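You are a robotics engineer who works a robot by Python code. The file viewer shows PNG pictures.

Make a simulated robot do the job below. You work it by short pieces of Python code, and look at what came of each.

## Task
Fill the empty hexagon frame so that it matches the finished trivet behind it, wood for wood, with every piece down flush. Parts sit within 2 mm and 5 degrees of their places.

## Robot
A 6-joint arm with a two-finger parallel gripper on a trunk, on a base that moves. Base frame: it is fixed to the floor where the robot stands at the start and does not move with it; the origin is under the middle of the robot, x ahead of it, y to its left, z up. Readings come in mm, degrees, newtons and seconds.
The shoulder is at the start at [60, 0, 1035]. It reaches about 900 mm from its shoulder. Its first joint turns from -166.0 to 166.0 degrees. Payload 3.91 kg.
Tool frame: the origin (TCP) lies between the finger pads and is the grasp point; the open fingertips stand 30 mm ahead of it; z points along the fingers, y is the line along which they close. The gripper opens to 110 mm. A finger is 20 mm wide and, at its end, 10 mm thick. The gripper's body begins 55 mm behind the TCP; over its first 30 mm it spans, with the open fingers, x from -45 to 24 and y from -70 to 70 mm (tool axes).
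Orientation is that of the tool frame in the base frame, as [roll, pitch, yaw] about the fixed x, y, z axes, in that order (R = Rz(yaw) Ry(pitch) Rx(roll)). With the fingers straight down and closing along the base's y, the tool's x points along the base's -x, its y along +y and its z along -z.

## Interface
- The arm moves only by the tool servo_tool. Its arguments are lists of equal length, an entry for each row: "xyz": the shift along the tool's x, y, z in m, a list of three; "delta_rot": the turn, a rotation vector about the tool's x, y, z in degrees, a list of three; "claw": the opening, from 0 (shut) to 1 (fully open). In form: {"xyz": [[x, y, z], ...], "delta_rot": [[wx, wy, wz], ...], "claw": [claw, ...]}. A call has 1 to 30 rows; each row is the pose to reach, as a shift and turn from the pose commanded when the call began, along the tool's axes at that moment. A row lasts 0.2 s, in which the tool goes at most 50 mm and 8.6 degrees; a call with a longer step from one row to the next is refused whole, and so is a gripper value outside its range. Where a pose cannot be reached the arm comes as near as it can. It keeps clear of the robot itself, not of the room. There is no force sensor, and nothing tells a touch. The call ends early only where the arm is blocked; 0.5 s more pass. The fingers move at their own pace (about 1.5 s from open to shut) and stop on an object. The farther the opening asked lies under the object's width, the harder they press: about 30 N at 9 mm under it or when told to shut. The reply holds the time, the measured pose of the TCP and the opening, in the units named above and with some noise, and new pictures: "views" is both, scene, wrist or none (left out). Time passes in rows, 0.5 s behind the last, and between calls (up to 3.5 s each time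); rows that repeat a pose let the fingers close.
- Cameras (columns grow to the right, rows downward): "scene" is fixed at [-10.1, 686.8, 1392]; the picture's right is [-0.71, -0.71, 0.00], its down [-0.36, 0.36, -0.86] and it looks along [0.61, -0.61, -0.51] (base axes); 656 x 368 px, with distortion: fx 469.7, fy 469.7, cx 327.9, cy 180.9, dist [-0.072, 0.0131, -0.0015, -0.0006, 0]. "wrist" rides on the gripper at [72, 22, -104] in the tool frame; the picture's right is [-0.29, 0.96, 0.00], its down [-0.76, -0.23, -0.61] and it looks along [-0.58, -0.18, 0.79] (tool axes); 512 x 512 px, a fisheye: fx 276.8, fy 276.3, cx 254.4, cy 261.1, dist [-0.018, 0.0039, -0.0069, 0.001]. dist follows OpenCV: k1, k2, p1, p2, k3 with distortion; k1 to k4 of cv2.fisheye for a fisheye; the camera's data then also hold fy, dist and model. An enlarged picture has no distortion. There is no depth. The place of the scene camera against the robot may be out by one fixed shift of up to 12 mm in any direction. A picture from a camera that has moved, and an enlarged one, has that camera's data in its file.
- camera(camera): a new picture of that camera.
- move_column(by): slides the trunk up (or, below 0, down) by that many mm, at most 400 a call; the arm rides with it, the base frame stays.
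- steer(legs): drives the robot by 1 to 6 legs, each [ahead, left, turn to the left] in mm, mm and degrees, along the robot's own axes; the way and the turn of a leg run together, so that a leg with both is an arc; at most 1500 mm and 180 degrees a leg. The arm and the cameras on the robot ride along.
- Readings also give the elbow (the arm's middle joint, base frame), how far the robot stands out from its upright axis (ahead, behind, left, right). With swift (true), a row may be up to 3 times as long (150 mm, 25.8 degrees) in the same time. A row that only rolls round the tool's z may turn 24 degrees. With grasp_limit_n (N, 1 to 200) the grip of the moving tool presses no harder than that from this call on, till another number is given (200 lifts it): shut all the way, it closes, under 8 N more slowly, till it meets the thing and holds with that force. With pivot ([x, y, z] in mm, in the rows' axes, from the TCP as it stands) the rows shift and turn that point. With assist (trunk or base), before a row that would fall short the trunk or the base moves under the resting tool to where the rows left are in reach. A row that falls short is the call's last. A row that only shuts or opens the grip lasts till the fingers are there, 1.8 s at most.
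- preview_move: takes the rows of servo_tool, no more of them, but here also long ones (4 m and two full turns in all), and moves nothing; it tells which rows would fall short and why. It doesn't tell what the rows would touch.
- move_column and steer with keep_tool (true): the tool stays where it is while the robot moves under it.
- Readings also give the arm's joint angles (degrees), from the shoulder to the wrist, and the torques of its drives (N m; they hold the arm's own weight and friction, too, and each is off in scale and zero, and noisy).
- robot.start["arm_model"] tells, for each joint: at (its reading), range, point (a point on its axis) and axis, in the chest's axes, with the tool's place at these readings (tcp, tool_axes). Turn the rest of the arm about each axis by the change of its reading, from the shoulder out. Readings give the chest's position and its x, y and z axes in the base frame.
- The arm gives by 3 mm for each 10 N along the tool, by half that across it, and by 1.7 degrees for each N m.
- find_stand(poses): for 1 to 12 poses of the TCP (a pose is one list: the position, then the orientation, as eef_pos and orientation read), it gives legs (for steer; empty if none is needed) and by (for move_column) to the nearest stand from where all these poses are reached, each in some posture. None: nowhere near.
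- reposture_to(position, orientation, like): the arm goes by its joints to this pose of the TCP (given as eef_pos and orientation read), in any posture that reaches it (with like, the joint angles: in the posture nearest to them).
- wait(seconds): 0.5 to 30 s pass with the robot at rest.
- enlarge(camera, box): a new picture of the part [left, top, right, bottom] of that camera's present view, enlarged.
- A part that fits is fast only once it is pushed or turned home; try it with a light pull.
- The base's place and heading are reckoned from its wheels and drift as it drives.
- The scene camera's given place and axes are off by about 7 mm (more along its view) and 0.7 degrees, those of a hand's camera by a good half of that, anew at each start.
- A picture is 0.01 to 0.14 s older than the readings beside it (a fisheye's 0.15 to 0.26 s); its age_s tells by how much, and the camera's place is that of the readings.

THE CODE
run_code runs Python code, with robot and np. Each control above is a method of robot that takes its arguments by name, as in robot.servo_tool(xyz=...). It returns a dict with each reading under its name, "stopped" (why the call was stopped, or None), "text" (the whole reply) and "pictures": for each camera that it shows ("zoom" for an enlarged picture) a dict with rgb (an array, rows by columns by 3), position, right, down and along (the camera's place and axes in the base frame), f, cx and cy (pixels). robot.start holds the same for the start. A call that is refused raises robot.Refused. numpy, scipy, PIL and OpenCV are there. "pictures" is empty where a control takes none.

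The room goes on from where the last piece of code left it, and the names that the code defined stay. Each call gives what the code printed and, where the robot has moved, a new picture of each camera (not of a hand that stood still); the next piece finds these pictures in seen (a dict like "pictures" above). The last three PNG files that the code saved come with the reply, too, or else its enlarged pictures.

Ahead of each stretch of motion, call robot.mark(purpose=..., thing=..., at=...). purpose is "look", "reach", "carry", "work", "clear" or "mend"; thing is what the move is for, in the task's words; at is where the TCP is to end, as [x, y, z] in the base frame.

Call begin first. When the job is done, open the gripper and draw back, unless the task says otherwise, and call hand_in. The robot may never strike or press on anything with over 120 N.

Request:
begin()

```text
The code runs in /workdir/runs/start0.
clock: 0.0
eef_pos: [344.9, -157.2, 1058.4]
orientation: [-180.0, 0.0, -179.9]
opening: 110.0
joint angles: [28.7, 7.4, 0.0, 101.3, 0.0, 71.3, -28.7]
joint torques: [0.61, -8.03, -0.27, -7.63, -0.07, 0.04, 0.09]
elbow: [76.6, -9.6, 1400.5]
trunk travel left (down, up): [-475.0, 115.0]
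robot x, y, heading: [0.2, 2.2, -0.3]
stands out: [398.0, 296.0, 296.0, 296.0]
chest position: [0.3, -0.2, 1033.7]
chest axes: [[1.0, 0.0, -0.0002], [0.0, 1.0, -0.0002], [0.0002, 0.0002, 1.0]]
at 0 s; pictures: scene, wrist
```

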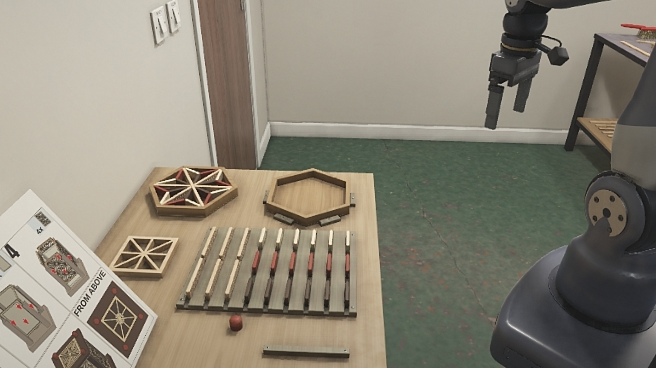

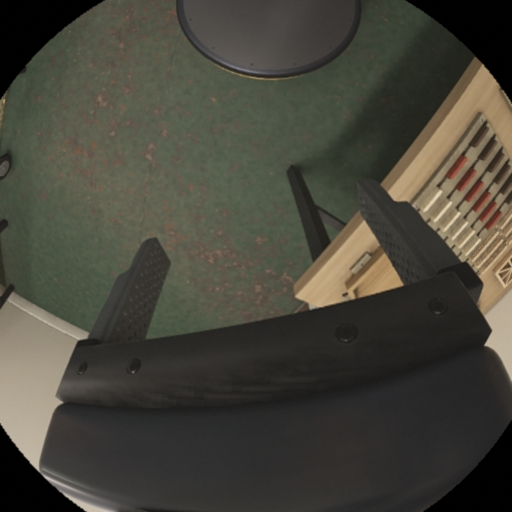

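```python
import json
print({k:(v if k not in('pictures',) else None) for k,v in robot.start.items()})
for k,v in robot.start['pictures'].items():
    print(k,{a:b for a,b in v.items() if a!='rgb'})
r=robot.enlarge(camera='scene',box=[140,150,250,230])
print(r['text'])
r=robot.enlarge(camera='scene',box=[255,155,365,235])
r=robot.enlarge(camera='scene',box=[165,215,370,330])
```

```text
{'stopped': None, 'text': 'clock: 0.0\neef_pos: [344.9, -157.2, 1058.4]\norientation: [-180.0, 0.0, -179.9]\nopening: 110.0\njoint angles: [28.7, 7.4, 0.0, 101.3, 0.0, 71.3, -28.7]\njoint torques: [0.61, -8.03, -0.27, -7.63, -0.07, 0.04, 0.09]\nelbow: [76.6, -9.6, 1400.5]\ntrunk travel left (down, up): [-475.0, 115.0]\nrobot x, y, heading: [0.2, 2.2, -0.3]\nstands out: [398.0, 296.0, 296.0, 296.0]\nchest position: [0.3, -0.2, 1033.7]\nchest axes: [[1.0, 0.0, -0.0002], [0.0, 1.0, -0.0002], [0.0002, 0.0002, 1.0]]', 'clock': 0.0, 'eef_pos': [344.9, -157.2, 1058.4], 'orientation': [-180.0, 0.0, -179.9], 'opening': 110.0, 'joint angles': [28.7, 7.4, 0.0, 101.3, 0.0, 71.3, -28.7], 'joint torques': [0.61, -8.03, -0.27, -7.63, -0.07, 0.04, 0.09], 'elbow': [76.6, -9.6, 1400.5], 'trunk travel left (down, up)': [-475.0, 115.0], 'robot x, y, heading': [0.2, 2.2, -0.3], 'stands out': [398.0, 296.0, 296.0, 296.0], 'chest position': [0.3, -0.2, 1033.7], 'chest axes': [[1.0, 0.0, -0.0002], [0.0, 1.0, -0.0002], [0.0002, 0.0002, 1.0]], 'pictures': None, 'arm_model': {'at': [28.74, 7.39, 0.0, 101.31, -0.01, 71.3, -28.74], 'range': [[-164.0, 164.0], [-84.0, 118.0], [0.0, 0.0], [2.0, 152.0], [-164.0, 164.0], [-115.0, 115.0], [-172.0, 172.0]], 'point': [[59.8, -0.2, -165.5], [59.8, -0.2, 0.2], [72.1, -7.0, 108.5], [74.7, -8.5, 365.0], [155.6, -52.8, 302.1], [345.3, -156.9, 228.9], [345.3, -156.9, 158.9]], 'axis':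 [[0.0002, 0.0002, -1.0], [0.4809, 0.8768, 0.0003], [0.0, 0.0, 0.0], [0.4809, 0.8768, 0.0003], [0.8306, -0.4555, -0.3205], [0.4809, 0.8768, 0.0002], [0.0001, 0.0001, -1.0]], 'slides': [False, False, False, False, False, False, False], 'tcp': [345.4, -156.9, 23.9], 'tool_axes': [[-1.0, 0.0001, -0.0001], [0.0001, 1.0, 0.0001], [0.0001, 0.0001, -1.0]]}}
scene {'position': array([ -10.1,  686.8, 1392. ]), 'right': array([-0.7083, -0.7059,  0.    ]), 'down': array([-0.358 ,  0.3592, -0.8618]), 'along': array([ 0.6084, -0.6104, -0.5072]), 'f': 469.7, 'cx': 327.9, 'cy': 180.9, 'fy': 469.7, 'dist': array([-0.072 ,  0.0131, -0.0015, -0.0006,  0.    ]), 'model': 'radial', 'age_s': 0.029}
wrist {'position': array([ 273.1, -133.5, 1161.7]), 'right': array([ 0.29  ,  0.957 , -0.0016]), 'down': array([ 0.7593, -0.229 ,  0.6092]), 'along': array([ 0.5826, -0.1779, -0.793 ]), 'f': 276.8, 'cx': 254.4, 'cy': 261.1, 'fy': 276.3, 'dist': array([-0.018 ,  0.0039, -0.0069,  0.001 ]), 'model': 'fisheye', 'age_s': 0.254}
4.61 times; it has an f, cx and cy of its own
at 0 s; pictures: 002_zoom.png, 003_zoom.png, 004_zoom.png
```

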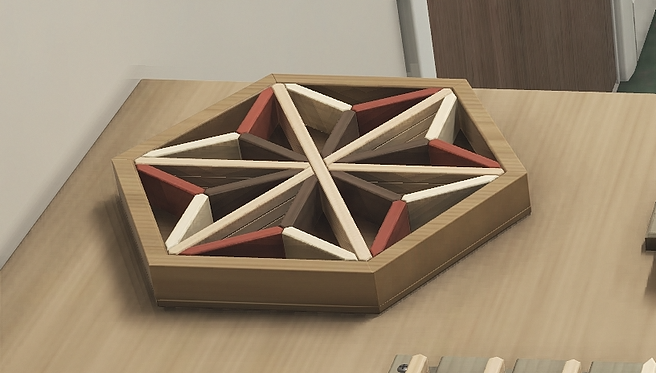

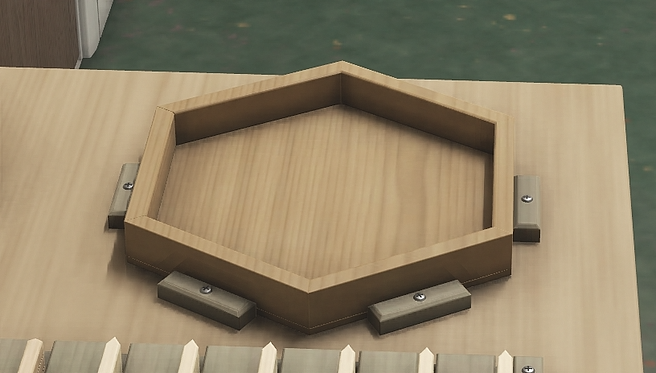

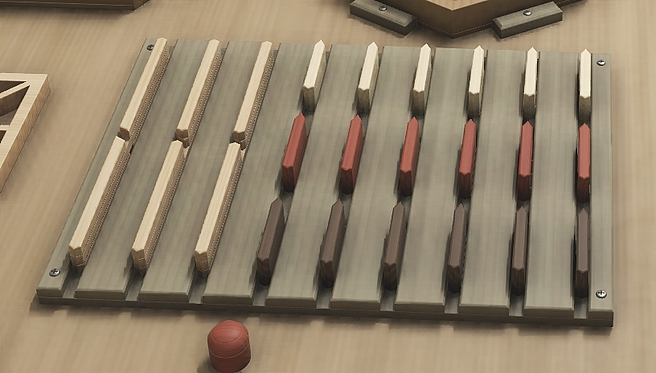

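```python
r=robot.enlarge(camera='scene',box=[170,220,270,315])
r=robot.enlarge(camera='scene',box=[180,245,260,285])
r=robot.enlarge(camera='scene',box=[0,180,190,368])
```

```text
at 0 s; pictures: 005_zoom.png, 006_zoom.png, 007_zoom.png
```

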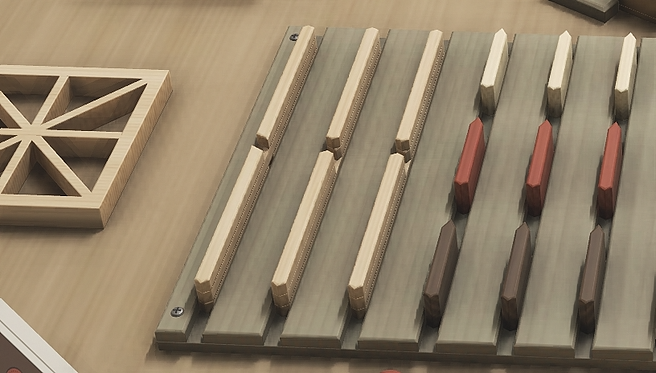

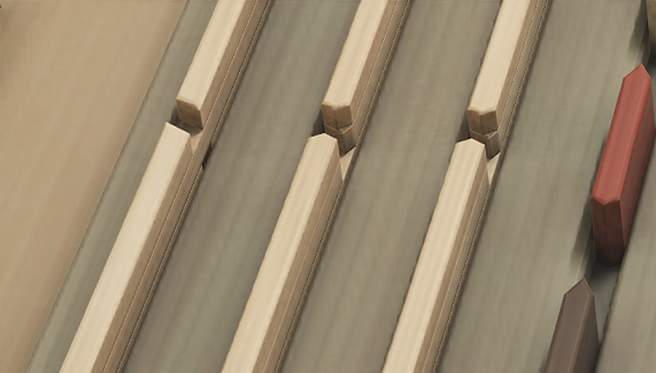

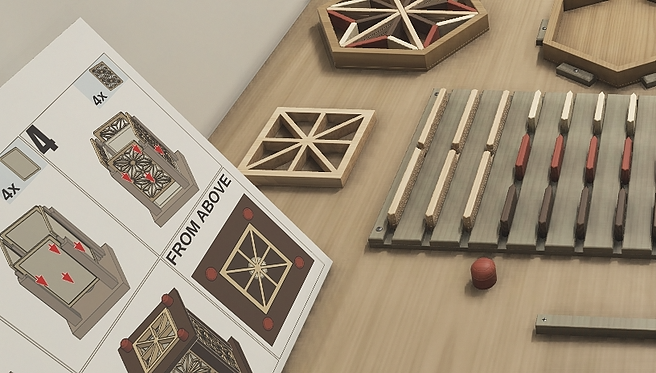

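```python
import cv2, os
from PIL import Image
from scipy.spatial.transform import Rotation as Rot
from scipy.optimize import least_squares
np.set_printoptions(precision=2,suppress=True,linewidth=160)
def camR(p): return np.array([p['right'],p['down'],p['along']],float)
def Kmat(p): return np.array([[p['f'],0,p['cx']],[0,p.get('fy',p['f']),p['cy']],[0,0,1.]])
def rays(p,uv):
    uv=np.asarray(uv,float).reshape(-1,1,2)
    m=p.get('model')
    if m=='fisheye': n=cv2.fisheye.undistortPoints(uv,Kmat(p),np.array(p['dist'],float))
    elif m=='radial': n=cv2.undistortPoints(uv,Kmat(p),np.array(p['dist'],float))
    else: n=cv2.undistortPoints(uv,Kmat(p),None)
    n=n.reshape(-1,2); d=np.c_[n,np.ones(len(n))]@camR(p)
    return d/np.linalg.norm(d,axis=1,keepdims=True)
def onz(p,uv,z):
    d=rays(p,uv); o=np.array(p['position'],float)
    return o+d*((z-o[2])/d[:,2])[:,None]
def proj(p,X):
    X=np.asarray(X,float).reshape(-1,3); c=(X-p['position'])@camR(p).T
    m=p.get('model')
    if m=='fisheye':
        r=np.hypot(c[:,0],c[:,1]); th=np.arctan2(r,c[:,2]); k=p['dist']
        td=th*(1+k[0]*th**2+k[1]*th**4+k[2]*th**6+k[3]*th**8); s=td/np.maximum(r,1e-9)
        return np.c_[p['f']*c[:,0]*s+p['cx'],p['fy']*c[:,1]*s+p['cy']]
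    x=c[:,0]/c[:,2]; y=c[:,1]/c[:,2]
    if m=='radial':
        k1,k2,p1,p2,k3=p['dist']; r2=x*x+y*y; g=1+k1*r2+k2*r2**2+k3*r2**3
        x,y=x*g+2*p1*x*y+p2*(r2+2*x*x), y*g+p1*(r2+2*y*y)+2*p2*x*y
    return np.c_[p['f']*x+p['cx'],p.get('fy',p['f'])*y+p['cy']]
def tri(obs):
    A=np.zeros((3,3));b=np.zeros(3)
    for p,uv in obs:
        d=rays(p,uv)[0];M=np.eye(3)-np.outer(d,d);A+=M;b+=M@p['position']
    X=np.linalg.solve(A,b)
    return X,[np.linalg.norm(np.cross(X-p['position'],rays(p,uv)[0])) for p,uv in obs]
def zoom(cam,box):
    return robot.enlarge(camera=cam,box=[int(b) for b in box])['pictures']['zoom']
S0=robot.start['pictures']['scene'];W0=robot.start['pictures']['wrist']
z1=zoom('scene',[225,305,375,368])
print({a:b for a,b in z1.items() if a!='rgb'},z1['rgb'].shape)
z2=zoom('wrist',[392,100,512,300])
print({a:b for a,b in z2.items() if a!='rgb'},z2['rgb'].shape)
z3=zoom('wrist',[285,220,405,320])
print(os.listdir('.'))
```

```text
{'position': array([ -10.1,  686.8, 1392. ]), 'right': array([-0.71, -0.71,  0.  ]), 'down': array([-0.36,  0.36, -0.86]), 'along': array([ 0.61, -0.61, -0.51]), 'f': 2024.0, 'cx': 450.0, 'cy': -481.6, 'age_s': 0.029} (373, 656, 3)
{'position': array([ 273.1, -133.5, 1161.7]), 'right': array([ 0.29,  0.96, -0.  ]), 'down': array([ 0.76, -0.23,  0.61]), 'along': array([ 0.58, -0.18, -0.79]), 'f': 217.2, 'cx': 46.1, 'cy': 465.5, 'age_s': 0.254} (512, 512, 3)
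['now.json', '.link', '.new', '.mark', '.shown', 'printed.txt', 'pics']
at 0 s; pictures: 008_zoom.png, 009_zoom.png, 010_zoom.png
```

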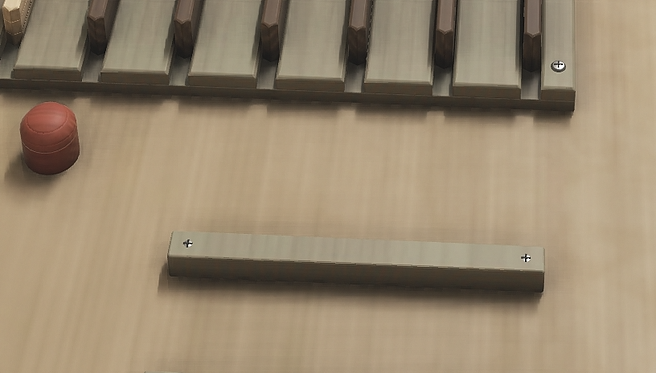

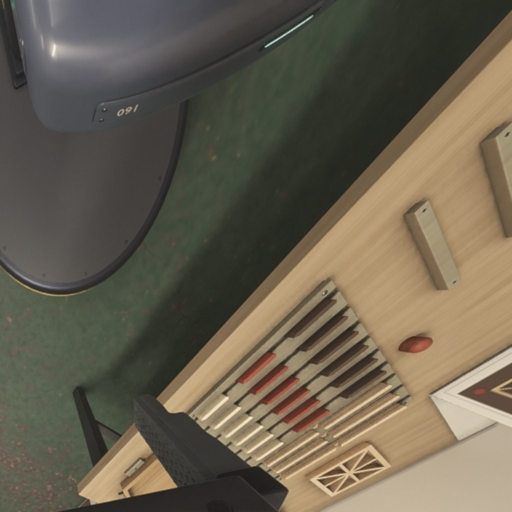

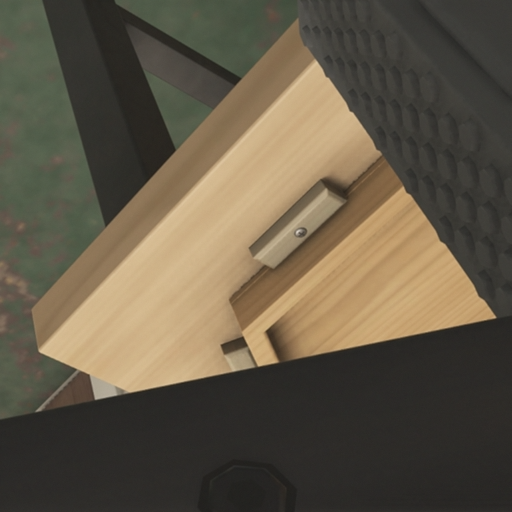

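```python
print(sorted(os.listdir('pics')))
zf=zoom('scene',[255,155,365,235])
zr=zoom('scene',[165,215,370,330])
z4=zoom('wrist',[440,20,512,140])
print(tri([(zf,(622,85)),(z3,(40,350))]))
print(tri([(zf,(527,198)),(z3,(301,232))]))
print(tri([(z1,(558,65)),(z2,(326,292))]))
print(tri([(z1,(526,258)),(z2,(424,209))]))
print(tri([(z1,(187,243)),(z2,(452,283))]))
```

```text
['000_scene.json', '000_scene.png', '000_wrist.json', '000_wrist.png', '001_scene.json', '001_scene.png', '001_wrist.json', '001_wrist.png', '002_zoom.json', '002_zoom.png', '003_zoom.json', '003_zoom.png', '004_zoom.json', '004_zoom.png', '005_zoom.json', '005_zoom.png', '006_zoom.json', '006_zoom.png', '007_zoom.json', '007_zoom.png', '008_zoom.json', '008_zoom.png', '009_zoom.json', '009_zoom.png', '010_zoom.json', '010_zoom.png']
(array([ 670.31, -167.94,  774.45]), [np.float64(2.09106292031572), np.float64(2.0910629203158186)])
(array([619.21, -30.79, 783.03]), [np.float64(1.928247273695817), np.float64(1.928247273695911)])
(array([378.1 , 233.42, 782.94]), [np.float64(1.636286060548145), np.float64(1.636286060548162)])
(array([323.14, 310.49, 780.14]), [np.float64(2.1780243134776924), np.float64(2.178024313477666)])
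(array([417.03, 394.32, 779.98]), [np.float64(1.8533697283915762), np.float64(1.8533697283915718)])
at 0 s; pictures: 011_zoom.png, 012_zoom.png, 013_zoom.png
```

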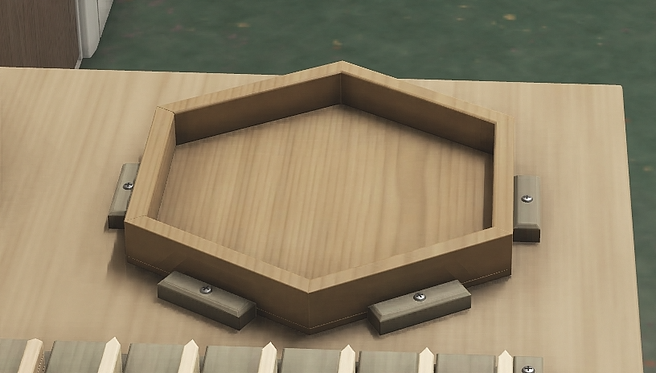

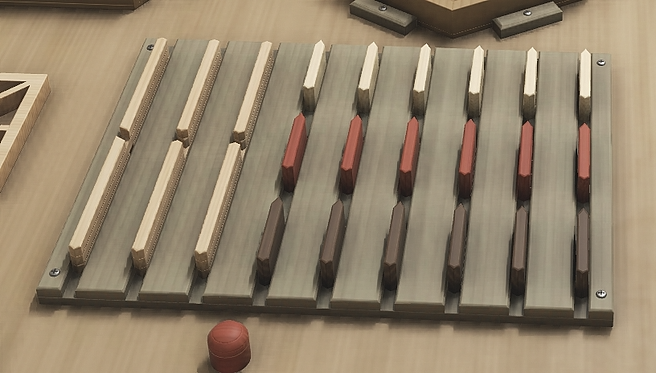

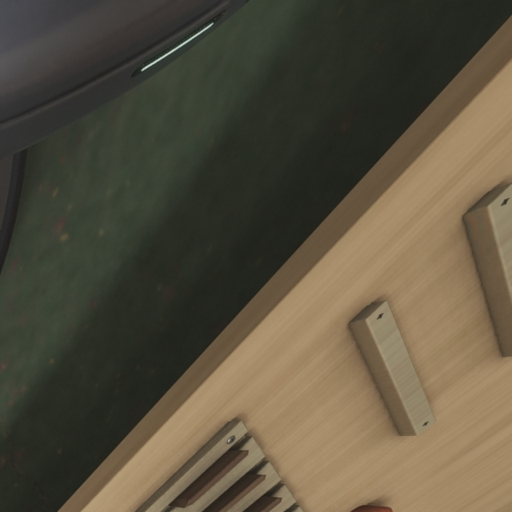

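```python
zt=zoom('scene',[140,150,250,230])
print('edge',onz(S0,[(373,173),(386,367)],773))
print('frame outer top',onz(zf,[(343,61),(513,112),(512,232),(309,293),(124,222),(158,106)],800))
print('frame inner top',onz(zf,[(341,71),(496,122),(493,226),(309,280),(146,216),(175,113)],800))
print('rack screws',onz(zr,[(150,47),(601,62),(601,294),(54,272)],783))
print('rail',onz(z1,[(172,231),(544,248),(544,271),(168,255)],782))
print('rail W',onz(z4,[(367,319),(385,301),(436,420),(418,434)],782))
print('rail2 W',onz(z4,[(490,209),(506,185),(507,200)],782), onz(z2,[(497,140),(507,134),(511,235)],782))
print('long',onz(zr,[(164,39),(75,250),(215,40),(138,253),(268,42),(202,254)],797))
print('white',onz(zr,[(321,41),(308,88),(586,48),(585,97)],797))
print('red',onz(zr,[(302,113),(288,167),(585,118),(583,173)],797))
print('dark',onz(zr,[(278,198),(261,260),(583,205),(582,268)],797))
print('trivet outer', onz(zt,[(273,74),(466,79),(528,170),(375,272),(150,266),(112,160)],800))
```

```text
edge [[ 676.3  -172.87  773.  ]
 [ 262.25  284.63  773.  ]]
frame outer top [[773.45 -45.06 800.  ]
 [667.61 -70.52 800.  ]
 [588.66  16.03 800.  ]
 [621.05 121.89 800.  ]
 [730.79 145.   800.  ]
 [807.8   60.11 800.  ]]
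frame inner top [[765.91 -36.37 800.  ]
 [666.87 -56.32 800.  ]
 [598.95  18.7  800.  ]
 [628.94 114.59 800.  ]
 [727.33 133.86 800.  ]
 [795.51  58.44 800.  ]]
rack screws [[754.58 282.79 783.  ]
 [522.92  76.02 783.  ]
 [379.59 233.68 783.  ]
 [609.88 439.47 783.  ]]
rail [[426.09 395.59 782.  ]
 [322.89 303.65 782.  ]
 [315.95 311.2  782.  ]
 [418.54 403.42 782.  ]]
rail W [[321.05 299.3  782.  ]
 [313.61 305.96 782.  ]
 [413.26 398.99 782.  ]
 [420.98 391.39 782.  ]]
rail2 W [[282.76 344.35 782.  ]
 [273.51 345.93 782.  ]
 [281.38 352.02 782.  ]] [[283.48 344.54 782.  ]
 [281.7  350.94 782.  ]
 [377.71 422.66 782.  ]]
long [[738.09 280.31 797.  ]
 [602.54 428.05 797.  ]
 [712.62 256.55 797.  ]
 [575.43 404.35 797.  ]
 [685.32 232.56 797.  ]
 [549.35 379.47 797.  ]]
white [[660.82 206.53 797.  ]
 [626.31 244.57 797.  ]
 [528.29  85.66 797.  ]
 [492.95 124.81 797.  ]]
red [[608.76 263.06 797.  ]
 [573.9  300.69 797.  ]
 [478.58 140.32 797.  ]
 [444.27 179.12 797.  ]]
dark [[556.16 321.55 797.  ]
 [522.14 358.94 797.  ]
 [425.3  199.56 797.  ]
 [391.19 237.11 797.  ]]
trivet outer [[1026.63  190.02  800.  ]
 [ 943.7   115.73  800.  ]
 [ 836.57  149.83  800.  ]
 [ 810.19  259.71  800.  ]
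 [ 893.16  334.94  800.  ]
 [1001.86  300.05  800.  ]]
at 0 s; pictures: 014_zoom.png
```

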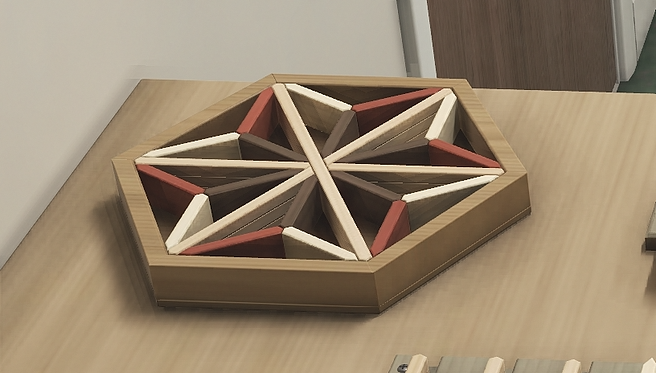

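```python
import time
zg=zoom('scene',[440,15,610,135])
za=zoom('scene',[235,220,365,320])
zb=zoom('wrist',[100,170,440,350])
print(open('now.json').read()[:1500])
def height(p,uvb,uvt,z0=772):
    B=onz(p,uvb,z0)[0]; d=rays(p,uvt)[0]; o=p['position']
    t=np.dot(B[:2]-o[:2],d[:2])/np.dot(d[:2],d[:2]); return B,o+t*d
print(height(z4,(349,324),(367,319)),height(z4,(464,217),(490,209)),height(z1,(543,291),(544,271)))
print(height(zf,(309,334),(309,293)),height(zf,(341,104),(341,71),776))
```

```text
{"scene": "pics/001_scene", "wrist": "pics/001_wrist"}
(array([321.48, 298.84, 772.  ]), array([321.  , 298.89, 782.36])) (array([282.07, 342.49, 772.  ]), array([282.72, 342.48, 783.49])) (array([315.56, 311.82, 772.  ]), array([315.47, 311.75, 782.89]))
(array([625.79, 118.41, 772.  ]), array([625.41, 117.98, 795.91])) (array([769.73, -39.45, 776.  ]), array([769.49, -39.71, 797.27]))
at 0 s; pictures: 015_zoom.png, 016_zoom.png, 017_zoom.png
```

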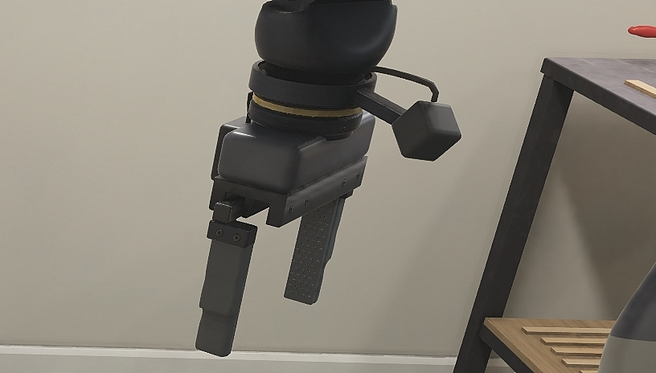

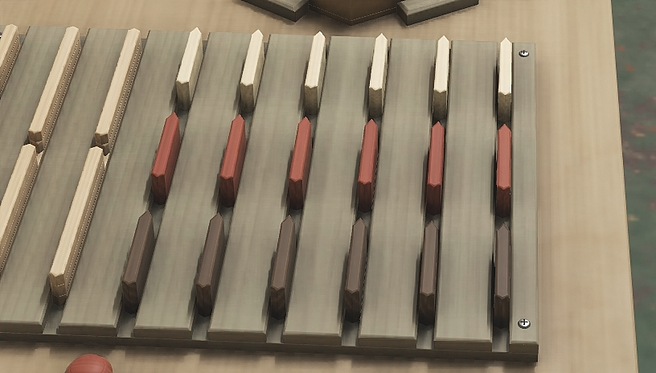

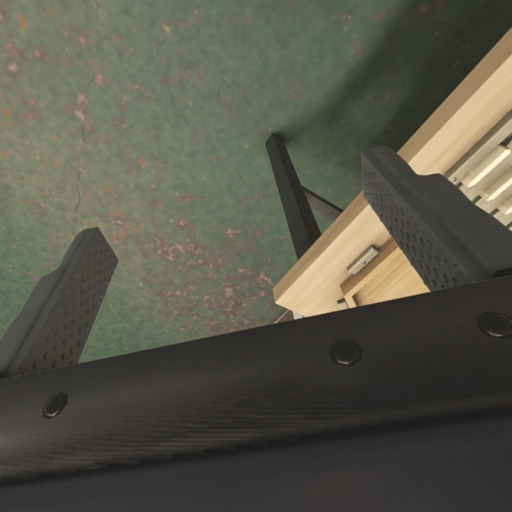

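```python
AM=robot.start['arm_model']
JI=[0,1,3,4,5,6]
def fk(q,full=False):
    R=np.eye(3);t=np.zeros(3);pts=[]
    for j,i in enumerate(JI):
        a=np.array(AM['axis'][i]);a/=np.linalg.norm(a);p=np.array(AM['point'][i])
        pts.append(R@p+t)
        Rj=Rot.from_rotvec(a*np.radians(q[j]-AM['at'][i])).as_matrix()
        t=R@(p-Rj@p)+t;R=R@Rj
    P=R@np.array(AM['tcp'])+t;Rt=R@np.array(AM['tool_axes']).T
    return (P,Rt,pts) if full else (P,Rt)
LO=np.array([AM['range'][i][0] for i in JI]);HI=np.array([AM['range'][i][1] for i in JI])
def ik(P,R,q0):
    def f(q):
        p,r=fk(q);return np.r_[p-P,200*Rot.from_matrix(r@R.T).as_rotvec()]
    s=least_squares(f,np.clip(q0,LO+.1,HI-.1),bounds=(LO,HI));return s.x,np.linalg.norm(s.fun)
def Rz(a): return Rot.from_euler('z',a,degrees=True).as_matrix()
def Ry(a): return Rot.from_euler('y',a,degrees=True).as_matrix()
def Rx(a): return Rot.from_euler('x',a,degrees=True).as_matrix()
def down(az): return Rz(az)@Rx(180)   # tool x at azimuth az, fingers down
TH=42.0
def uv(p): p=np.asarray(p,float);return p@Rz(TH)
def xy(p): p=np.asarray(p,float);return p@Rz(TH).T
print('knob',uv(onz(S0,(236,326),780)),'sheet',uv(onz(S0,(133,366),772)),uv(onz(S0,(157,316),900)))
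print('rail2',uv(onz(z4,(507,200),782)),'rail1',uv(onz(z1,[(526,258),(187,243)],782)))
print('long',uv(onz(zr,[(164,39),(75,250),(215,40),(138,253),(268,42),(202,254)],797)))
print('frame',uv([697,39,800]),'corner',uv([672,-169,772]))
# chest frame = table frame shifted (heading 42)
for base in [(50,-270),(50,-230)]:
  print('base',base)
  def loc(p,dz=0): return np.array(p,float)-[base[0],base[1],1034+dz]
  for name,p,az in [('longB',(736,-187,820),90),('frame far',(620,-437,830),90),('frame r',(544,-515,830),180),('short near',(449,-262,820),90)]:
      print(name,*ik(loc(p),down(az),[0,20,90,0,70,0]))
  for th in (55,65):
    # grasp near +v end, tool from +v side, camera up
    R1=down(-90)@Ry(th); 
    print(' z',R1[:,2],'x',R1[:,0])
    tip=np.array([665,-112,792.]);P1=tip-30*R1[:,2]
    for s in (1,-1):
        print(th,'grasp',*ik(loc(P1),R1,[15,30,70,s*70,80,0]))
    for phi,vf in [(0,-30),(30,100),(45,100),(0,120)]:
      for dz in (0,-150):
        R2=Rz(phi+90)@Ry(180)@R1
        P2=np.array([375,vf,782.])-30*R2[:,2]
        best=sorted([ik(loc(P2,dz),R2,[60,50,100,s*120,80,k]) for s in (1,-1) for k in (-100,100)],key=lambda a:round(a[1],1))
        print('  ',phi,vf,dz,R2[:,2],*best[0])
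```

```text
knob [[635.74 -28.74 780.  ]] sheet [[783.69  57.41 772.  ]] [[714.62  67.61 900.  ]]
rail2 [[444.66  73.32 782.  ]] rail1 [[449.68  14.42 782.  ]
 [574.89  14.02 782.  ]]
long [[ 736.07 -285.57  797.  ]
 [ 734.2   -85.07  797.  ]
 [ 701.24 -286.18  797.  ]
 [ 698.19  -84.54  797.  ]
 [ 664.9  -285.74  797.  ]
 [ 662.16  -85.59  797.  ]]
frame [ 544.07 -437.4   800.  ] corner [ 386.31 -575.25  772.  ]
base (50, -270)
longB [-7.58 70.72 42.08 -0.01 67.21 97.58] 3.6125887474383404e-13
frame far [18.09 56.34 70.61 -0.02 53.05 71.91] 2.314845623895803e-13
frame r [ 29.41  52.03  79.9   -0.02  48.07 -29.41] 2.3865074879754957e-13
short near [ -1.41  39.22 112.56  -0.02  28.23  91.41] 4.578398403234983e-13
 z [ 0.   -0.82 -0.57] x [ 0.   -0.57  0.82]
55 grasp [-32.28  86.06  27.63 -44.66  99.8  -51.8 ] 2.539348795631646e-13
55 grasp [-32.28  86.06  27.63 -44.66  99.8  -51.8 ] 5.479872192692393e-13
   0 -30 0 [ 0.82 -0.    0.57] [ -79.36   99.89   93.29  -91.    115.   -163.77] 40.15832762360196
   0 -30 -150 [ 0.82 -0.    0.57] [ -78.94   74.93  114.77  -93.54  115.   -167.87] 39.71327885231068
   30 100 0 [0.71 0.41 0.57] [ -76.58   97.13   87.68 -125.1   115.   -172.  ] 51.629119623317095
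   30 100 -150 [0.71 0.41 0.57] [ -75.46   72.88  109.08 -128.46  115.   -172.  ] 45.18059286735793
   45 100 0 [0.58 0.58 0.57] [ -70.53   95.81   92.14 -142.83  115.   -170.49] 72.44971463163806
   45 100 -150 [0.58 0.58 0.57] [ -67.85   70.57  113.86 -149.29  115.   -172.  ] 58.98335364687711
   0 120 0 [ 0.82 -0.    0.57] [ -81.04   99.14   70.18 -104.76  115.    168.01] 27.508183620024333
   0 120 -150 [ 0.82 -0.    0.57] [ -80.75   75.81   90.5  -106.93  115.    164.59] 24.29181123259079
 z [ 0.   -0.91 -0.42] x [ 0.   -0.42  0.91]
65 grasp [-33.76  93.79  17.31 -52.63 108.53 -54.91] 3.8752610626744904e-13
65 grasp [-33.76  93.79  17.31 -52.63 108.53 -54.91] 5.858913453992321e-13
   0 -30 0 [ 0.91 -0.    0.42] [ -78.75   99.25   95.82  -93.81  115.   -163.34] 7.077332661657986
   0 -30 -150 [ 0.91 -0.    0.42] [ -78.53   74.27  116.96  -95.94  115.   -167.62] 6.03443173470753
   30 100 0 [0.78 0.45 0.42] [ -75.86   95.65   92.88 -128.39  115.   -171.76] 22.84269932619821
   30 100 -150 [0.78 0.45 0.42] [ -74.89   71.94  113.2  -131.39  115.   -172.  ] 17.376913063502453
   45 100 0 [0.64 0.64 0.42] [ -68.57   93.79   98.29 -148.36  115.   -171.49] 46.57627809511686
   45 100 -150 [0.64 0.64 0.42] [ -66.7    69.53  118.31 -152.75  115.   -172.  ] 31.822513956586803
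   0 120 0 [ 0.91 -0.    0.42] [ -82.36   97.16   72.85 -102.07  113.27  169.2 ] 2.856543303462047e-13
   0 120 -150 [ 0.91 -0.    0.42] [ -82.36   73.62   92.26 -103.77  112.34  164.83] 2.9328443102907585e-13
base (50, -230)
longB [-3.96 70.02 43.56 -0.01 66.43 93.96] 1.4424735896730197e-13
frame far [22.05 58.   67.07 -0.02 54.94 67.95] 8.635106436112325e-14
frame r [ 33.26  54.31  74.97  -0.02  50.72 -33.25] 9.030349976477121e-14
short near [  5.33  39.32 112.3   -0.02  28.39  84.68] 1.535342505344517e-13
 z [ 0.   -0.82 -0.57] x [ 0.   -0.57  0.82]
55 grasp [-29.23  81.96  36.83 -45.8   94.26 -50.09] 1.353509747496562e-13
55 grasp [-29.23  81.96  36.83 -45.8   94.26 -50.09] 2.6585565513736787e-13
   0 -30 0 [ 0.82 -0.    0.57] [ -78.61  102.15   97.49  -87.63  115.   -156.08] 41.509515633961556
   0 -30 -150 [ 0.82 -0.    0.57] [ -78.39   77.34  119.83  -89.32  115.   -158.97] 41.71848730173204
   30 100 0 [0.71 0.41 0.57] [ -77.31   96.91   93.38 -119.47  115.   -166.05] 63.854618395116766
   30 100 -150 [0.71 0.41 0.57] [ -74.94   71.45  114.7  -126.07  115.   -171.39] 55.64121191987501
   45 100 0 [0.58 0.58 0.57] [ -72.48   95.42   97.66 -134.39  115.   -163.91] 89.02440811618423
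   45 100 -150 [0.58 0.58 0.57] [ -65.57   68.32  120.15 -149.91  115.   -172.  ] 74.82328295637113
   0 120 0 [ 0.82 -0.    0.57] [ -80.63   98.25   76.47 -101.4   115.    172.  ] 34.15397415568266
   0 120 -150 [ 0.82 -0.    0.57] [ -80.31   74.35   97.87 -103.61  115.    171.41] 29.69887562481713
 z [ 0.   -0.91 -0.42] x [ 0.   -0.42  0.91]
65 grasp [-30.81  88.44  29.3  -52.84 102.37 -51.12] 1.0019172256136412e-11
65 grasp [-30.81  88.44  29.3  -52.84 102.37 -51.12] 3.019632008392707e-13
   0 -30 0 [ 0.91 -0.    0.42] [ -77.38  101.41  100.36  -91.69  115.   -155.83] 10.05661695737919
   0 -30 -150 [ 0.91 -0.    0.42] [ -77.22   76.36  122.42  -93.35  115.   -159.18] 9.676509608869956
   30 100 0 [0.78 0.45 0.42] [ -76.22   95.59   98.44 -123.71  115.   -165.81] 36.188007377097044
   30 100 -150 [0.78 0.45 0.42] [ -73.92   70.55  118.94 -129.85  115.   -171.07] 26.29257843820526
   45 100 0 [0.64 0.64 0.42] [ -69.49   93.44  103.53 -142.27  115.   -166.39] 64.48228941240609
   45 100 -150 [0.64 0.64 0.42] [ -63.84   67.4   124.46 -154.28  115.   -172.  ] 47.14860006510671
   0 120 0 [ 0.91 -0.    0.42] [ -81.5    97.16   78.05 -100.04  114.53  172.  ] 12.880592581372715
   0 120 -150 [ 0.91 -0.    0.42] [ -81.5    72.97   99.42 -101.9   113.63  171.76] 2.5697082700662984e-13
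at 0 s; pictures: none, as the robot has not moved
```

```python
zs=zoom('scene',[0,180,190,368])
print('sheet corner',*tri([(zs,(333,261)),(z2,(431,397))]))
print('sheet corner uv',uv(tri([(zs,(333,261)),(z2,(431,397))])[0]), uv(onz(zs,(333,261),772)))
print('sheet lower',uv(onz(zs,(281,372),772)),uv(onz(z2,(458,440),772)),uv(onz(z2,(511,347),772)))
print('edge far', uv(onz(z4,(511,45),772)), uv(onz(W0,(478,70),772)))
base=(50,-270)
def loc(p,dz=0): return np.array(p,float)-[base[0],base[1],1034+dz]
for dz in (-150,-250):
  print('dz',dz,'far',*ik(loc((736,-187,860),dz),down(90),[0,20,90,0,70,0]))
  for th in (55,90):
    R1=down(-90)@Ry(th)
    for phi,vf in [(0,-30),(0,130),(30,130),(45,130),(30,200),(45,200),(45,280),(60,280)]:
        R2=Rz(phi+90)@Ry(180)@R1
        P2=np.array([375,vf,782.])-30*R2[:,2]
        best=sorted([ik(loc(P2,dz),R2,[-60,50,100,s*120,80,k]) for s in (1,-1) for k in (-100,100)],key=lambda a:round(a[1],1))
        print('  ',th,phi,vf,dz,best[0][0],round(best[0][1],1))
```

```text
sheet corner [608.28 487.4  776.54] [np.float64(0.806862176396455), np.float64(0.8068621763965274)]
sheet corner uv [778.18 -44.81 776.54] [[781.34 -49.84 772.  ]]
sheet lower [[779.95  68.03 772.  ]] [[962.03 -40.15 772.  ]] [[777.03  47.72 772.  ]]
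edge far [[368.99  93.83 772.  ]] [[376.4  -11.23 772.  ]]
dz -150 far [-7.58 58.89 31.64 -0.01 89.49 97.58] 3.5223687310075513e-13
   55 0 -30 -150 [ -78.94   74.93  114.77  -93.54  115.   -167.87] 39.7
   55 0 130 -150 [ -80.85   76.29   88.54 -107.74  115.    162.91] 22.8
   55 30 130 -150 [ -74.14   73.76  102.67 -136.09  115.    172.  ] 39.5
   55 45 130 -150 [ -69.05   72.31  108.98 -149.55  115.   -172.  ] 48.6
   55 30 200 -150 [ -75.59   78.21   90.3  -138.61  115.    171.07] 6.5
   55 45 200 -150 [ -68.88   76.84   95.6  -158.72  115.    172.  ] 21.3
   55 45 280 -150 [ -72.67   80.36   80.83 -156.43  107.97  170.94] 0.0
   55 60 280 -150 [ -70.74   79.6    82.88 -164.    107.49  172.  ] 34.2
   90 0 -30 -150 [ -82.61   57.74  127.78  -98.97   92.2  -172.  ] 14.2
   90 0 130 -150 [-85.67  58.21  98.06 -93.96  88.24 156.32] 0.0
   90 30 130 -150 [ -78.14   53.77  118.01 -130.66   83.88  172.  ] 8.1
   90 45 130 -150 [ -68.33   52.36  123.89 -155.13   84.9   172.  ] 24.9
   90 30 200 -150 [ -80.06   56.25  106.31 -128.62   78.89  166.45] 0.0
   90 45 200 -150 [ -72.56   54.57  112.87 -150.96   78.45  172.  ] 8.0
   90 45 280 -150 [ -75.52   57.96   98.99 -147.35   70.26  167.8 ] 0.0
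   90 60 280 -150 [ -70.22   56.59  102.11 -164.     68.68  172.  ] 19.1
dz -250 far [ -7.59  60.94  10.65  -0.01 108.42  97.58] 7.332440069687973e-13
   55 0 -30 -250 [ -77.83   56.86  125.66  -99.63  115.   -172.  ] 41.0
   55 0 130 -250 [ -80.24   61.87   96.15 -112.38  115.    155.43] 13.5
   55 30 130 -250 [ -72.8    59.13  111.61 -140.29  115.    172.  ] 13.4
   55 45 130 -250 [ -63.66   57.41  116.69 -164.    115.    172.  ] 27.6
   55 30 200 -250 [ -75.22   63.08   98.84 -141.33  111.45  166.3 ] 0.0
   55 45 200 -250 [ -68.8    62.07  104.04 -159.48  112.11  172.  ] 6.8
   55 45 280 -250 [ -72.67   65.25   89.57 -157.1   102.12  168.34] 0.0
   55 60 280 -250 [ -70.82   64.08   91.83 -164.    100.92  172.  ] 31.0
   90 0 -30 -250 [-82.81  31.52 130.12 -96.83  87.72 161.76] 0.0
   90 0 130 -250 [-85.67  43.1  100.64 -93.49  87.42 143.8 ] 0.0
   90 30 130 -250 [ -77.67   34.45  121.74 -129.81   74.2   161.92] 0.0
   90 45 130 -250 [ -67.16   32.13  127.96 -156.46   71.53  172.  ] 0.8
   90 30 200 -250 [ -80.06   39.51  109.06 -125.54   70.41  154.88] 0.0
   90 45 200 -250 [ -71.93   36.58  116.21 -150.26   65.92  166.89] 0.0
   90 45 280 -250 [ -75.52   42.69  101.58 -144.01   59.77  159.92] 0.0
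   90 60 280 -250 [ -69.55   40.84  104.92 -164.     56.19  171.06] 13.8
at 0 s; pictures: 018_zoom.png
```

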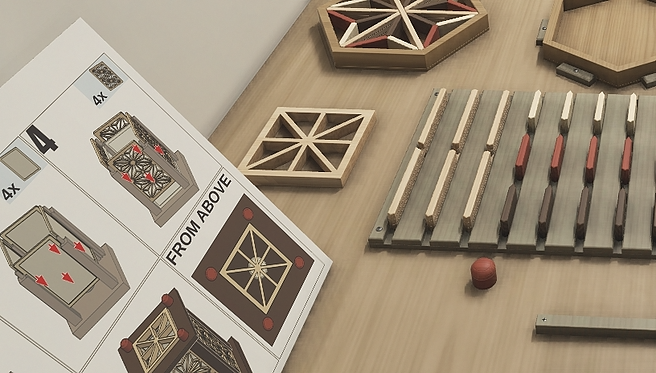

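```python
tgt=xy([48,-268,0])[:2]; th=np.radians(42.0)
al=(Rz(-21)@np.r_[tgt,0])[:2]*(th/2)/np.sin(th/2)
print(tgt,al)
robot.mark(purpose='reach',thing='first long strip in the rack',at=[float(a) for a in xy([701,-186,820])])
r=robot.steer(legs=[[float(al[0]),float(al[1]),42.0]]); print(r['text'])
if r['stopped'] is None:
    r=robot.move_column(by=-120); print(r['text'])
```

```text
[ 215.   -167.04] [ 144.06 -238.3 ]
clock: 2.5
eef_pos: [574.0, -36.0, 1059.8]
orientation: [-180.0, 0.1, -136.7]
opening: 110.0
joint angles: [28.7, 7.4, 0.0, 101.3, 0.0, 71.3, -28.7]
joint torques: [0.84, -8.51, -0.2, -7.56, -0.06, -0.04, 0.09]
elbow: [275.0, -112.5, 1400.9]
trunk travel left (down, up): [-475.0, 115.0]
robot x, y, heading: [213.0, -161.2, 43.3]
stands out: [398.0, 296.0, 296.0, 296.0]
chest position: [215.6, -159.0, 1034.9]
chest axes: [[0.7273, 0.6863, -0.0001], [-0.6863, 0.7273, -0.0003], [-0.0002, 0.0003, 1.0]]
clock: 4.6
eef_pos: [575.6, -35.6, 939.4]
orientation: [-180.0, 0.1, -136.7]
opening: 110.0
joint angles: [28.7, 7.3, 0.0, 101.2, 0.0, 71.4, -28.6]
joint torques: [0.7, -7.71, -0.25, -7.54, -0.05, -0.04, 0.1]
elbow: [274.6, -114.6, 1282.2]
trunk travel left (down, up): [-355.0, 235.0]
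robot x, y, heading: [212.9, -161.2, 43.3]
stands out: [398.0, 296.0, 296.0, 296.0]
chest position: [216.0, -160.4, 914.7]
chest axes: [[0.7277, 0.6859, -0.0002], [-0.6859, 0.7277, -0.0002], [0.0, 0.0003, 1.0]]
at 5 s; pictures: scene, wrist
```

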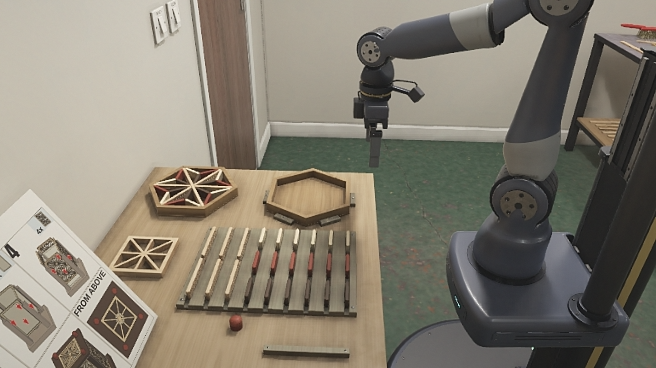

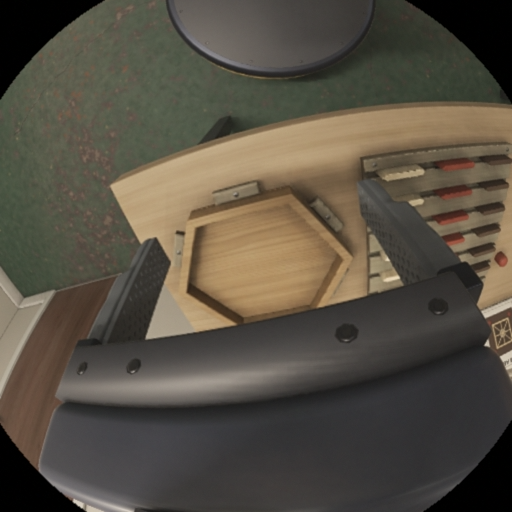

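```python
rs=[robot.camera(camera='wrist') for i in range(12)]
print(rs[0]['text']); print(rs[0].keys())
pp=np.array([r['pictures']['wrist']['position'] for r in rs]);print(pp.mean(0),pp.std(0))
with np.printoptions(precision=5):
    print(np.array([r['pictures']['wrist']['along'] for r in rs]))
zA=zoom('wrist',[170,170,370,340])
zB=zoom('wrist',[340,165,430,255])
zC=zoom('wrist',[105,225,195,315])
with np.printoptions(precision=5): print({a:b for a,b in zB.items() if a!='rgb'})
```

```text
taken
dict_keys(['stopped', 'text', 'taken', 'pictures'])
[ 505.8  -69.3 1042.7] [0. 0. 0.]
[[ 0.5447  0.2691 -0.7943]
 [ 0.5447  0.2691 -0.7943]
 [ 0.5447  0.2691 -0.7943]
 [ 0.5447  0.2691 -0.7943]
 [ 0.5447  0.2691 -0.7943]
 [ 0.5447  0.2691 -0.7943]
 [ 0.5447  0.2691 -0.7943]
 [ 0.5447  0.2691 -0.7943]
 [ 0.5447  0.2691 -0.7943]
 [ 0.5447  0.2691 -0.7943]
 [ 0.5447  0.2691 -0.7943]
 [ 0.5447  0.2691 -0.7943]]
{'position': array([ 505.8,  -69.3, 1042.7]), 'right': array([-0.4443,  0.8958, -0.0012]), 'down': array([0.7113, 0.3535, 0.6076]), 'along': array([ 0.5447,  0.2691, -0.7943]), 'f': 1100.4, 'cx': -352.6, 'cy': 505.2, 'age_s': 0.226}
at 5 s; pictures: 034_zoom.png, 035_zoom.png, 036_zoom.png
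```

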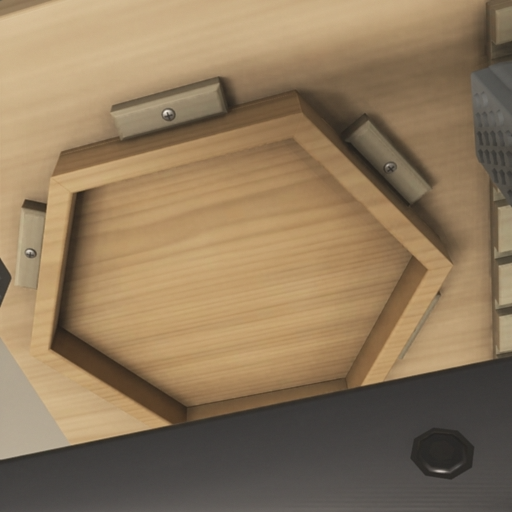

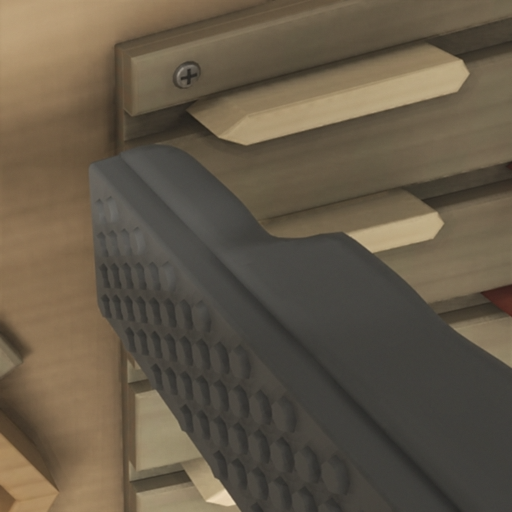

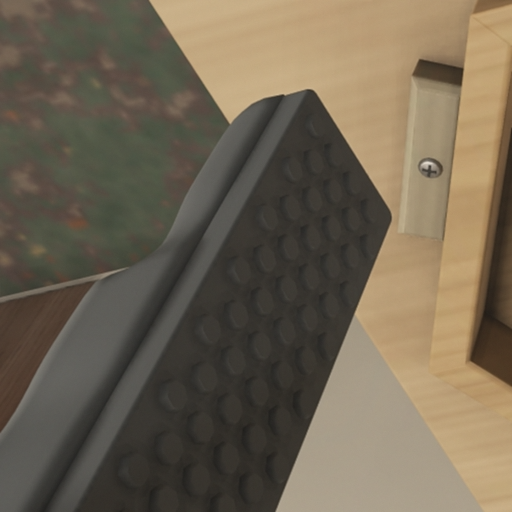

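```python
import pickle
RT=Rz(TH)
CN_p=np.array([72.,22,-104])
_h=np.array([-72,-22.])/np.hypot(72,22); _t=np.radians(37.5)
CN_R=np.array([[_h[1],-_h[0],0],[_h[0]*np.cos(_t),_h[1]*np.cos(_t),-np.sin(_t)],[_h[0]*np.sin(_t),_h[1]*np.sin(_t),np.cos(_t)]]).T  # cam->tool
def ortho(M):
    U,_,V=np.linalg.svd(M);return U@V
def toT(p):
    q=dict(p)
    for k in('position','right','down','along'): q[k]=uv(p[k])
    return q
def tool_from_cam(pT):
    Rc=ortho(camR(pT).T); R=Rc@CN_R.T; return pT['position']-R@CN_p,R
def pose_from_read(r):
    return uv(r['eef_pos']),RT.T@Rot.from_euler('xyz',r['orientation'],degrees=True).as_matrix()
def rv(R): return Rot.from_matrix(R).as_rotvec(degrees=True)
def az_of(R): return np.degrees(np.arctan2(R[1,0],R[0,0]))
def tiltof(R): return rv(R@down(az_of(R)).T)[:2]
W=toT(robot.camera(camera='wrist')['pictures']['wrist'])
P,R=tool_from_cam(W);print(P,az_of(R),tiltof(R))
P0,R0=tool_from_cam(toT(W0));print(xy(P0),az_of(R0)+42,tiltof(R0))
CMD={'P':P.copy(),'R':down(az_of(R)),'claw':1.0}
LOG=[]
def send(Ps,Rs,claws,**kw):
    P0,R0=CMD['P'],CMD['R']
    xyz=[(R0.T@(p-P0)/1000).tolist() for p in Ps]
    dr=[rv(R0.T@r).tolist() for r in Rs]
    r=robot.servo_tool(xyz=xyz,delta_rot=dr,claw=[float(c) for c in claws],**kw)
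    CMD.update(P=np.array(Ps[-1],float),R=Rs[-1],claw=claws[-1])
    p,Rr=pose_from_read(r)
    LOG.append((CMD['P'].copy(),CMD['R'].copy(),{k:v for k,v in r.items() if k!='pictures'}))
    print('t',r['clock'],'rows',len(Ps),'cmd',CMD['P'],'err',p-CMD['P'],'rot',rv(Rr@CMD['R'].T),'open',r['opening'],'q',np.array(r['joint angles'])[JI],'STOP '+str(r['stopped']) if r['stopped'] else '')
    if r['stopped']: print(r['text']); raise RuntimeError('stopped')
    return r
def plan(wps,v=42,w=8.0,blend=25,vend=None,acc=16):
    # wps: [(P,R,claw)], rounded corners, eased speed; returns rows
    pts=[CMD['P']]+[np.array(a[0],float) for a in wps];Rs=[CMD['R']]+[a[1] for a in wps];cl=[CMD['claw']]+[a[2] for a in wps]
    n=len(pts)-1;N=200
    s=np.linspace(0,n,n*N+1);i=np.minimum(s.astype(int),n-1);f=s-i
    pts=np.array(pts);X=pts[i]*(1-f[:,None])+pts[i+1]*f[:,None]
    L=np.linalg.norm(np.diff(pts,axis=0),axis=1)
    for k in range(1,n):
        if L[k-1]<1e-6 or L[k]<1e-6: continue
        b=blend[k-1] if hasattr(blend,'__len__') else blend
        if b<=0: continue
        a1=min(b/L[k-1],.5);a2=min(b/L[k],.5)
        A=pts[k]+(pts[k-1]-pts[k])*a1;B=pts[k]+(pts[k+1]-pts[k])*a2
        m=(s>=k-a1)&(s<=k+a2);t=np.where(s[m]<k,(s[m]-k+a1)/a1*.5,.5+(s[m]-k)/a2*.5)[:,None]
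        X[m]=(1-t)**2*A+2*t*(1-t)*pts[k]+t*t*B
    rvs=np.array([rv(Rs[k+1]@Rs[k].T) for k in range(n)]);ang=np.linalg.norm(rvs,axis=1)
    dl=np.linalg.norm(np.diff(X,axis=0),axis=1);da=ang[i[:-1]]/N
    vv=np.array(v if hasattr(v,'__len__') else [v]*n,float)[i[:-1]]
    d=np.maximum(np.maximum(dl,da*42/w),1e-6)     # equivalent length
    vm=np.minimum(np.where(dl>1e-9,vv*d/np.maximum(dl,1e-9),42),42)
    sp=vm.copy();cur=acc*.35
    for k in range(len(sp)): cur=min(sp[k],np.sqrt(cur**2+2*acc*d[k]));sp[k]=cur
    cur=vend or acc*.25
    for k in range(len(sp)-1,-1,-1): cur=min(sp[k],np.sqrt(cur**2+2*acc*d[k]));sp[k]=cur
    T=np.r_[0,np.cumsum(d/sp)];m=max(1,int(np.ceil(T[-1])))
    ss=np.interp(np.arange(1,m+1)/m*T[-1],T,s)
    Ps=[np.array([np.interp(a,s,X[:,j]) for j in range(3)]) for a in ss]
    Ro=[];C=[]
    for a in ss:
        k=min(int(a),n-1);Ro.append(Rot.from_rotvec(rvs[k]*(a-k),degrees=True).as_matrix()@Rs[k]);C.append(cl[k+1])
    return Ps,Ro,C
def go(wps,views='none',**kw):
    sk={k:kw.pop(k) for k in('grasp_limit_n',) if k in kw}
    Ps,Ro,C=plan(wps,**kw);r=None
    k=int(np.ceil(len(Ps)/30));m=int(np.ceil(len(Ps)/k))
    for a in range(0,len(Ps),m): r=send(Ps[a:a+m],Ro[a:a+m],C[a:a+m],views=views,**sk)
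    return r
VIEWS={}
def box_around(p,X,half,n=(512,512)):
    c=proj(p,X)[0];hx,hy=(half,half) if np.isscalar(half) else half
    l=int(np.clip(round(c[0]-hx),0,n[0]-2*hx));t=int(np.clip(round(c[1]-hy),0,n[1]-2*hy))
    return [l,t,l+2*hx,t+2*hy]
def grab(name,boxes=None,pts=(),half=45):
    W=toT(robot.camera(camera='wrist')['pictures']['wrist'])
    boxes=list(boxes or [])+[box_around(W,X,half) for X in pts]
    V={'W':W,'tiles':[toT(zoom('wrist',b)) for b in boxes],'boxes':boxes,'cmd':(CMD['P'].copy(),CMD['R'].copy()),'claw':CMD['claw']}
    VIEWS[name]=V;return V
def show(ims,name='show.png',cols=None,scale=1):
    ims=[a['rgb'] if isinstance(a,dict) else a for a in ims]
    cols=cols or min(len(ims),3);rows=-(-len(ims)//cols);h=max(a.shape[0] for a in ims);w=max(a.shape[1] for a in ims)
    M=np.zeros((rows*h,cols*w,3),np.uint8)
    for k,a in enumerate(ims): M[k//cols*h:k//cols*h+a.shape[0],k%cols*w:k%cols*w+a.shape[1]]=a
    if scale!=1: M=cv2.resize(M,None,fx=scale,fy=scale,interpolation=cv2.INTER_AREA if scale<1 else cv2.INTER_CUBIC)
    Image.fromarray(M).save(name)
V=grab('v0',boxes=[[170,175,270,275],[260,175,360,275],[170,240,270,340],[260,235,360,335],[340,165,430,255],[105,225,195,315],[355,130,455,230],[420,130,512,230]])
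show(V['tiles'],cols=4,scale=.8)
```

```text
[ 401.83 -410.29  938.59] -178.63081415247788 [-0.04  0.1 ]
[ 345.15 -155.51 1057.74] 180.13354392790336 [-0.07  0.06]
at 5 s; pictures: show.png
```

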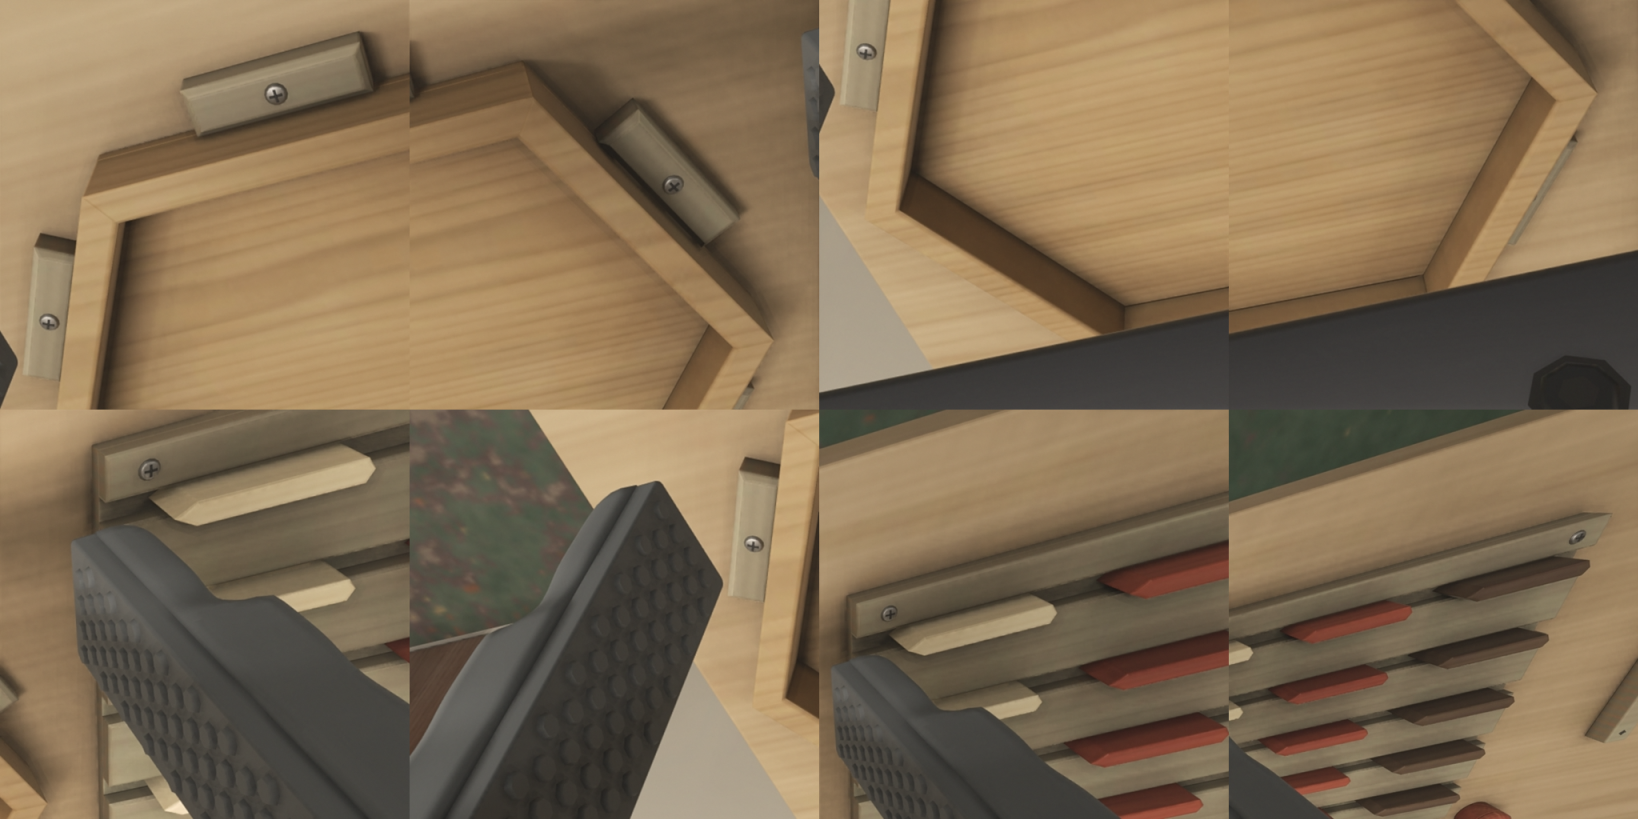

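```python
t=VIEWS['v0']['tiles']
print(onz(t[0],(344,117),782),onz(t[1],(329,231),782),onz(t[4],(187,74),782),onz(t[7],(436,160),782))
print(uv([619.21,-30.79,783.03]),uv([522.92,76.02,783.]),uv([378.1,233.42,782.94]))
robot.mark(purpose='reach',thing='first long strip in the rack',at=[float(a) for a in xy([683,-186,820])])
r=go([((570,-262,905),down(120),0.25)])
V=grab('v1')
P,R=tool_from_cam(V['W']);print(P,az_of(R),tiltof(R))
```

```text
[[ 434.14 -438.93  782.  ]] [[ 485.31 -350.28  782.  ]] [[ 434.77 -291.19  782.  ]] [[435.14 -82.09 782.  ]]
[ 439.56 -437.21  783.03] [ 439.47 -293.41  783.  ] [437.17 -79.53 782.94]
t 7.5 rows 10 cmd [ 570. -262.  905.] err [ 0.51 -0.32  0.1 ] rot [0.21 0.24 0.1 ] open 27.7 q [ 1.5 28.8 80.3  0.2 71.  59.6] 
[ 570.22 -260.81  903.6 ] 120.21739592776588 [0.04 0.16]
at 8 s; pictures: scene, wrist
```

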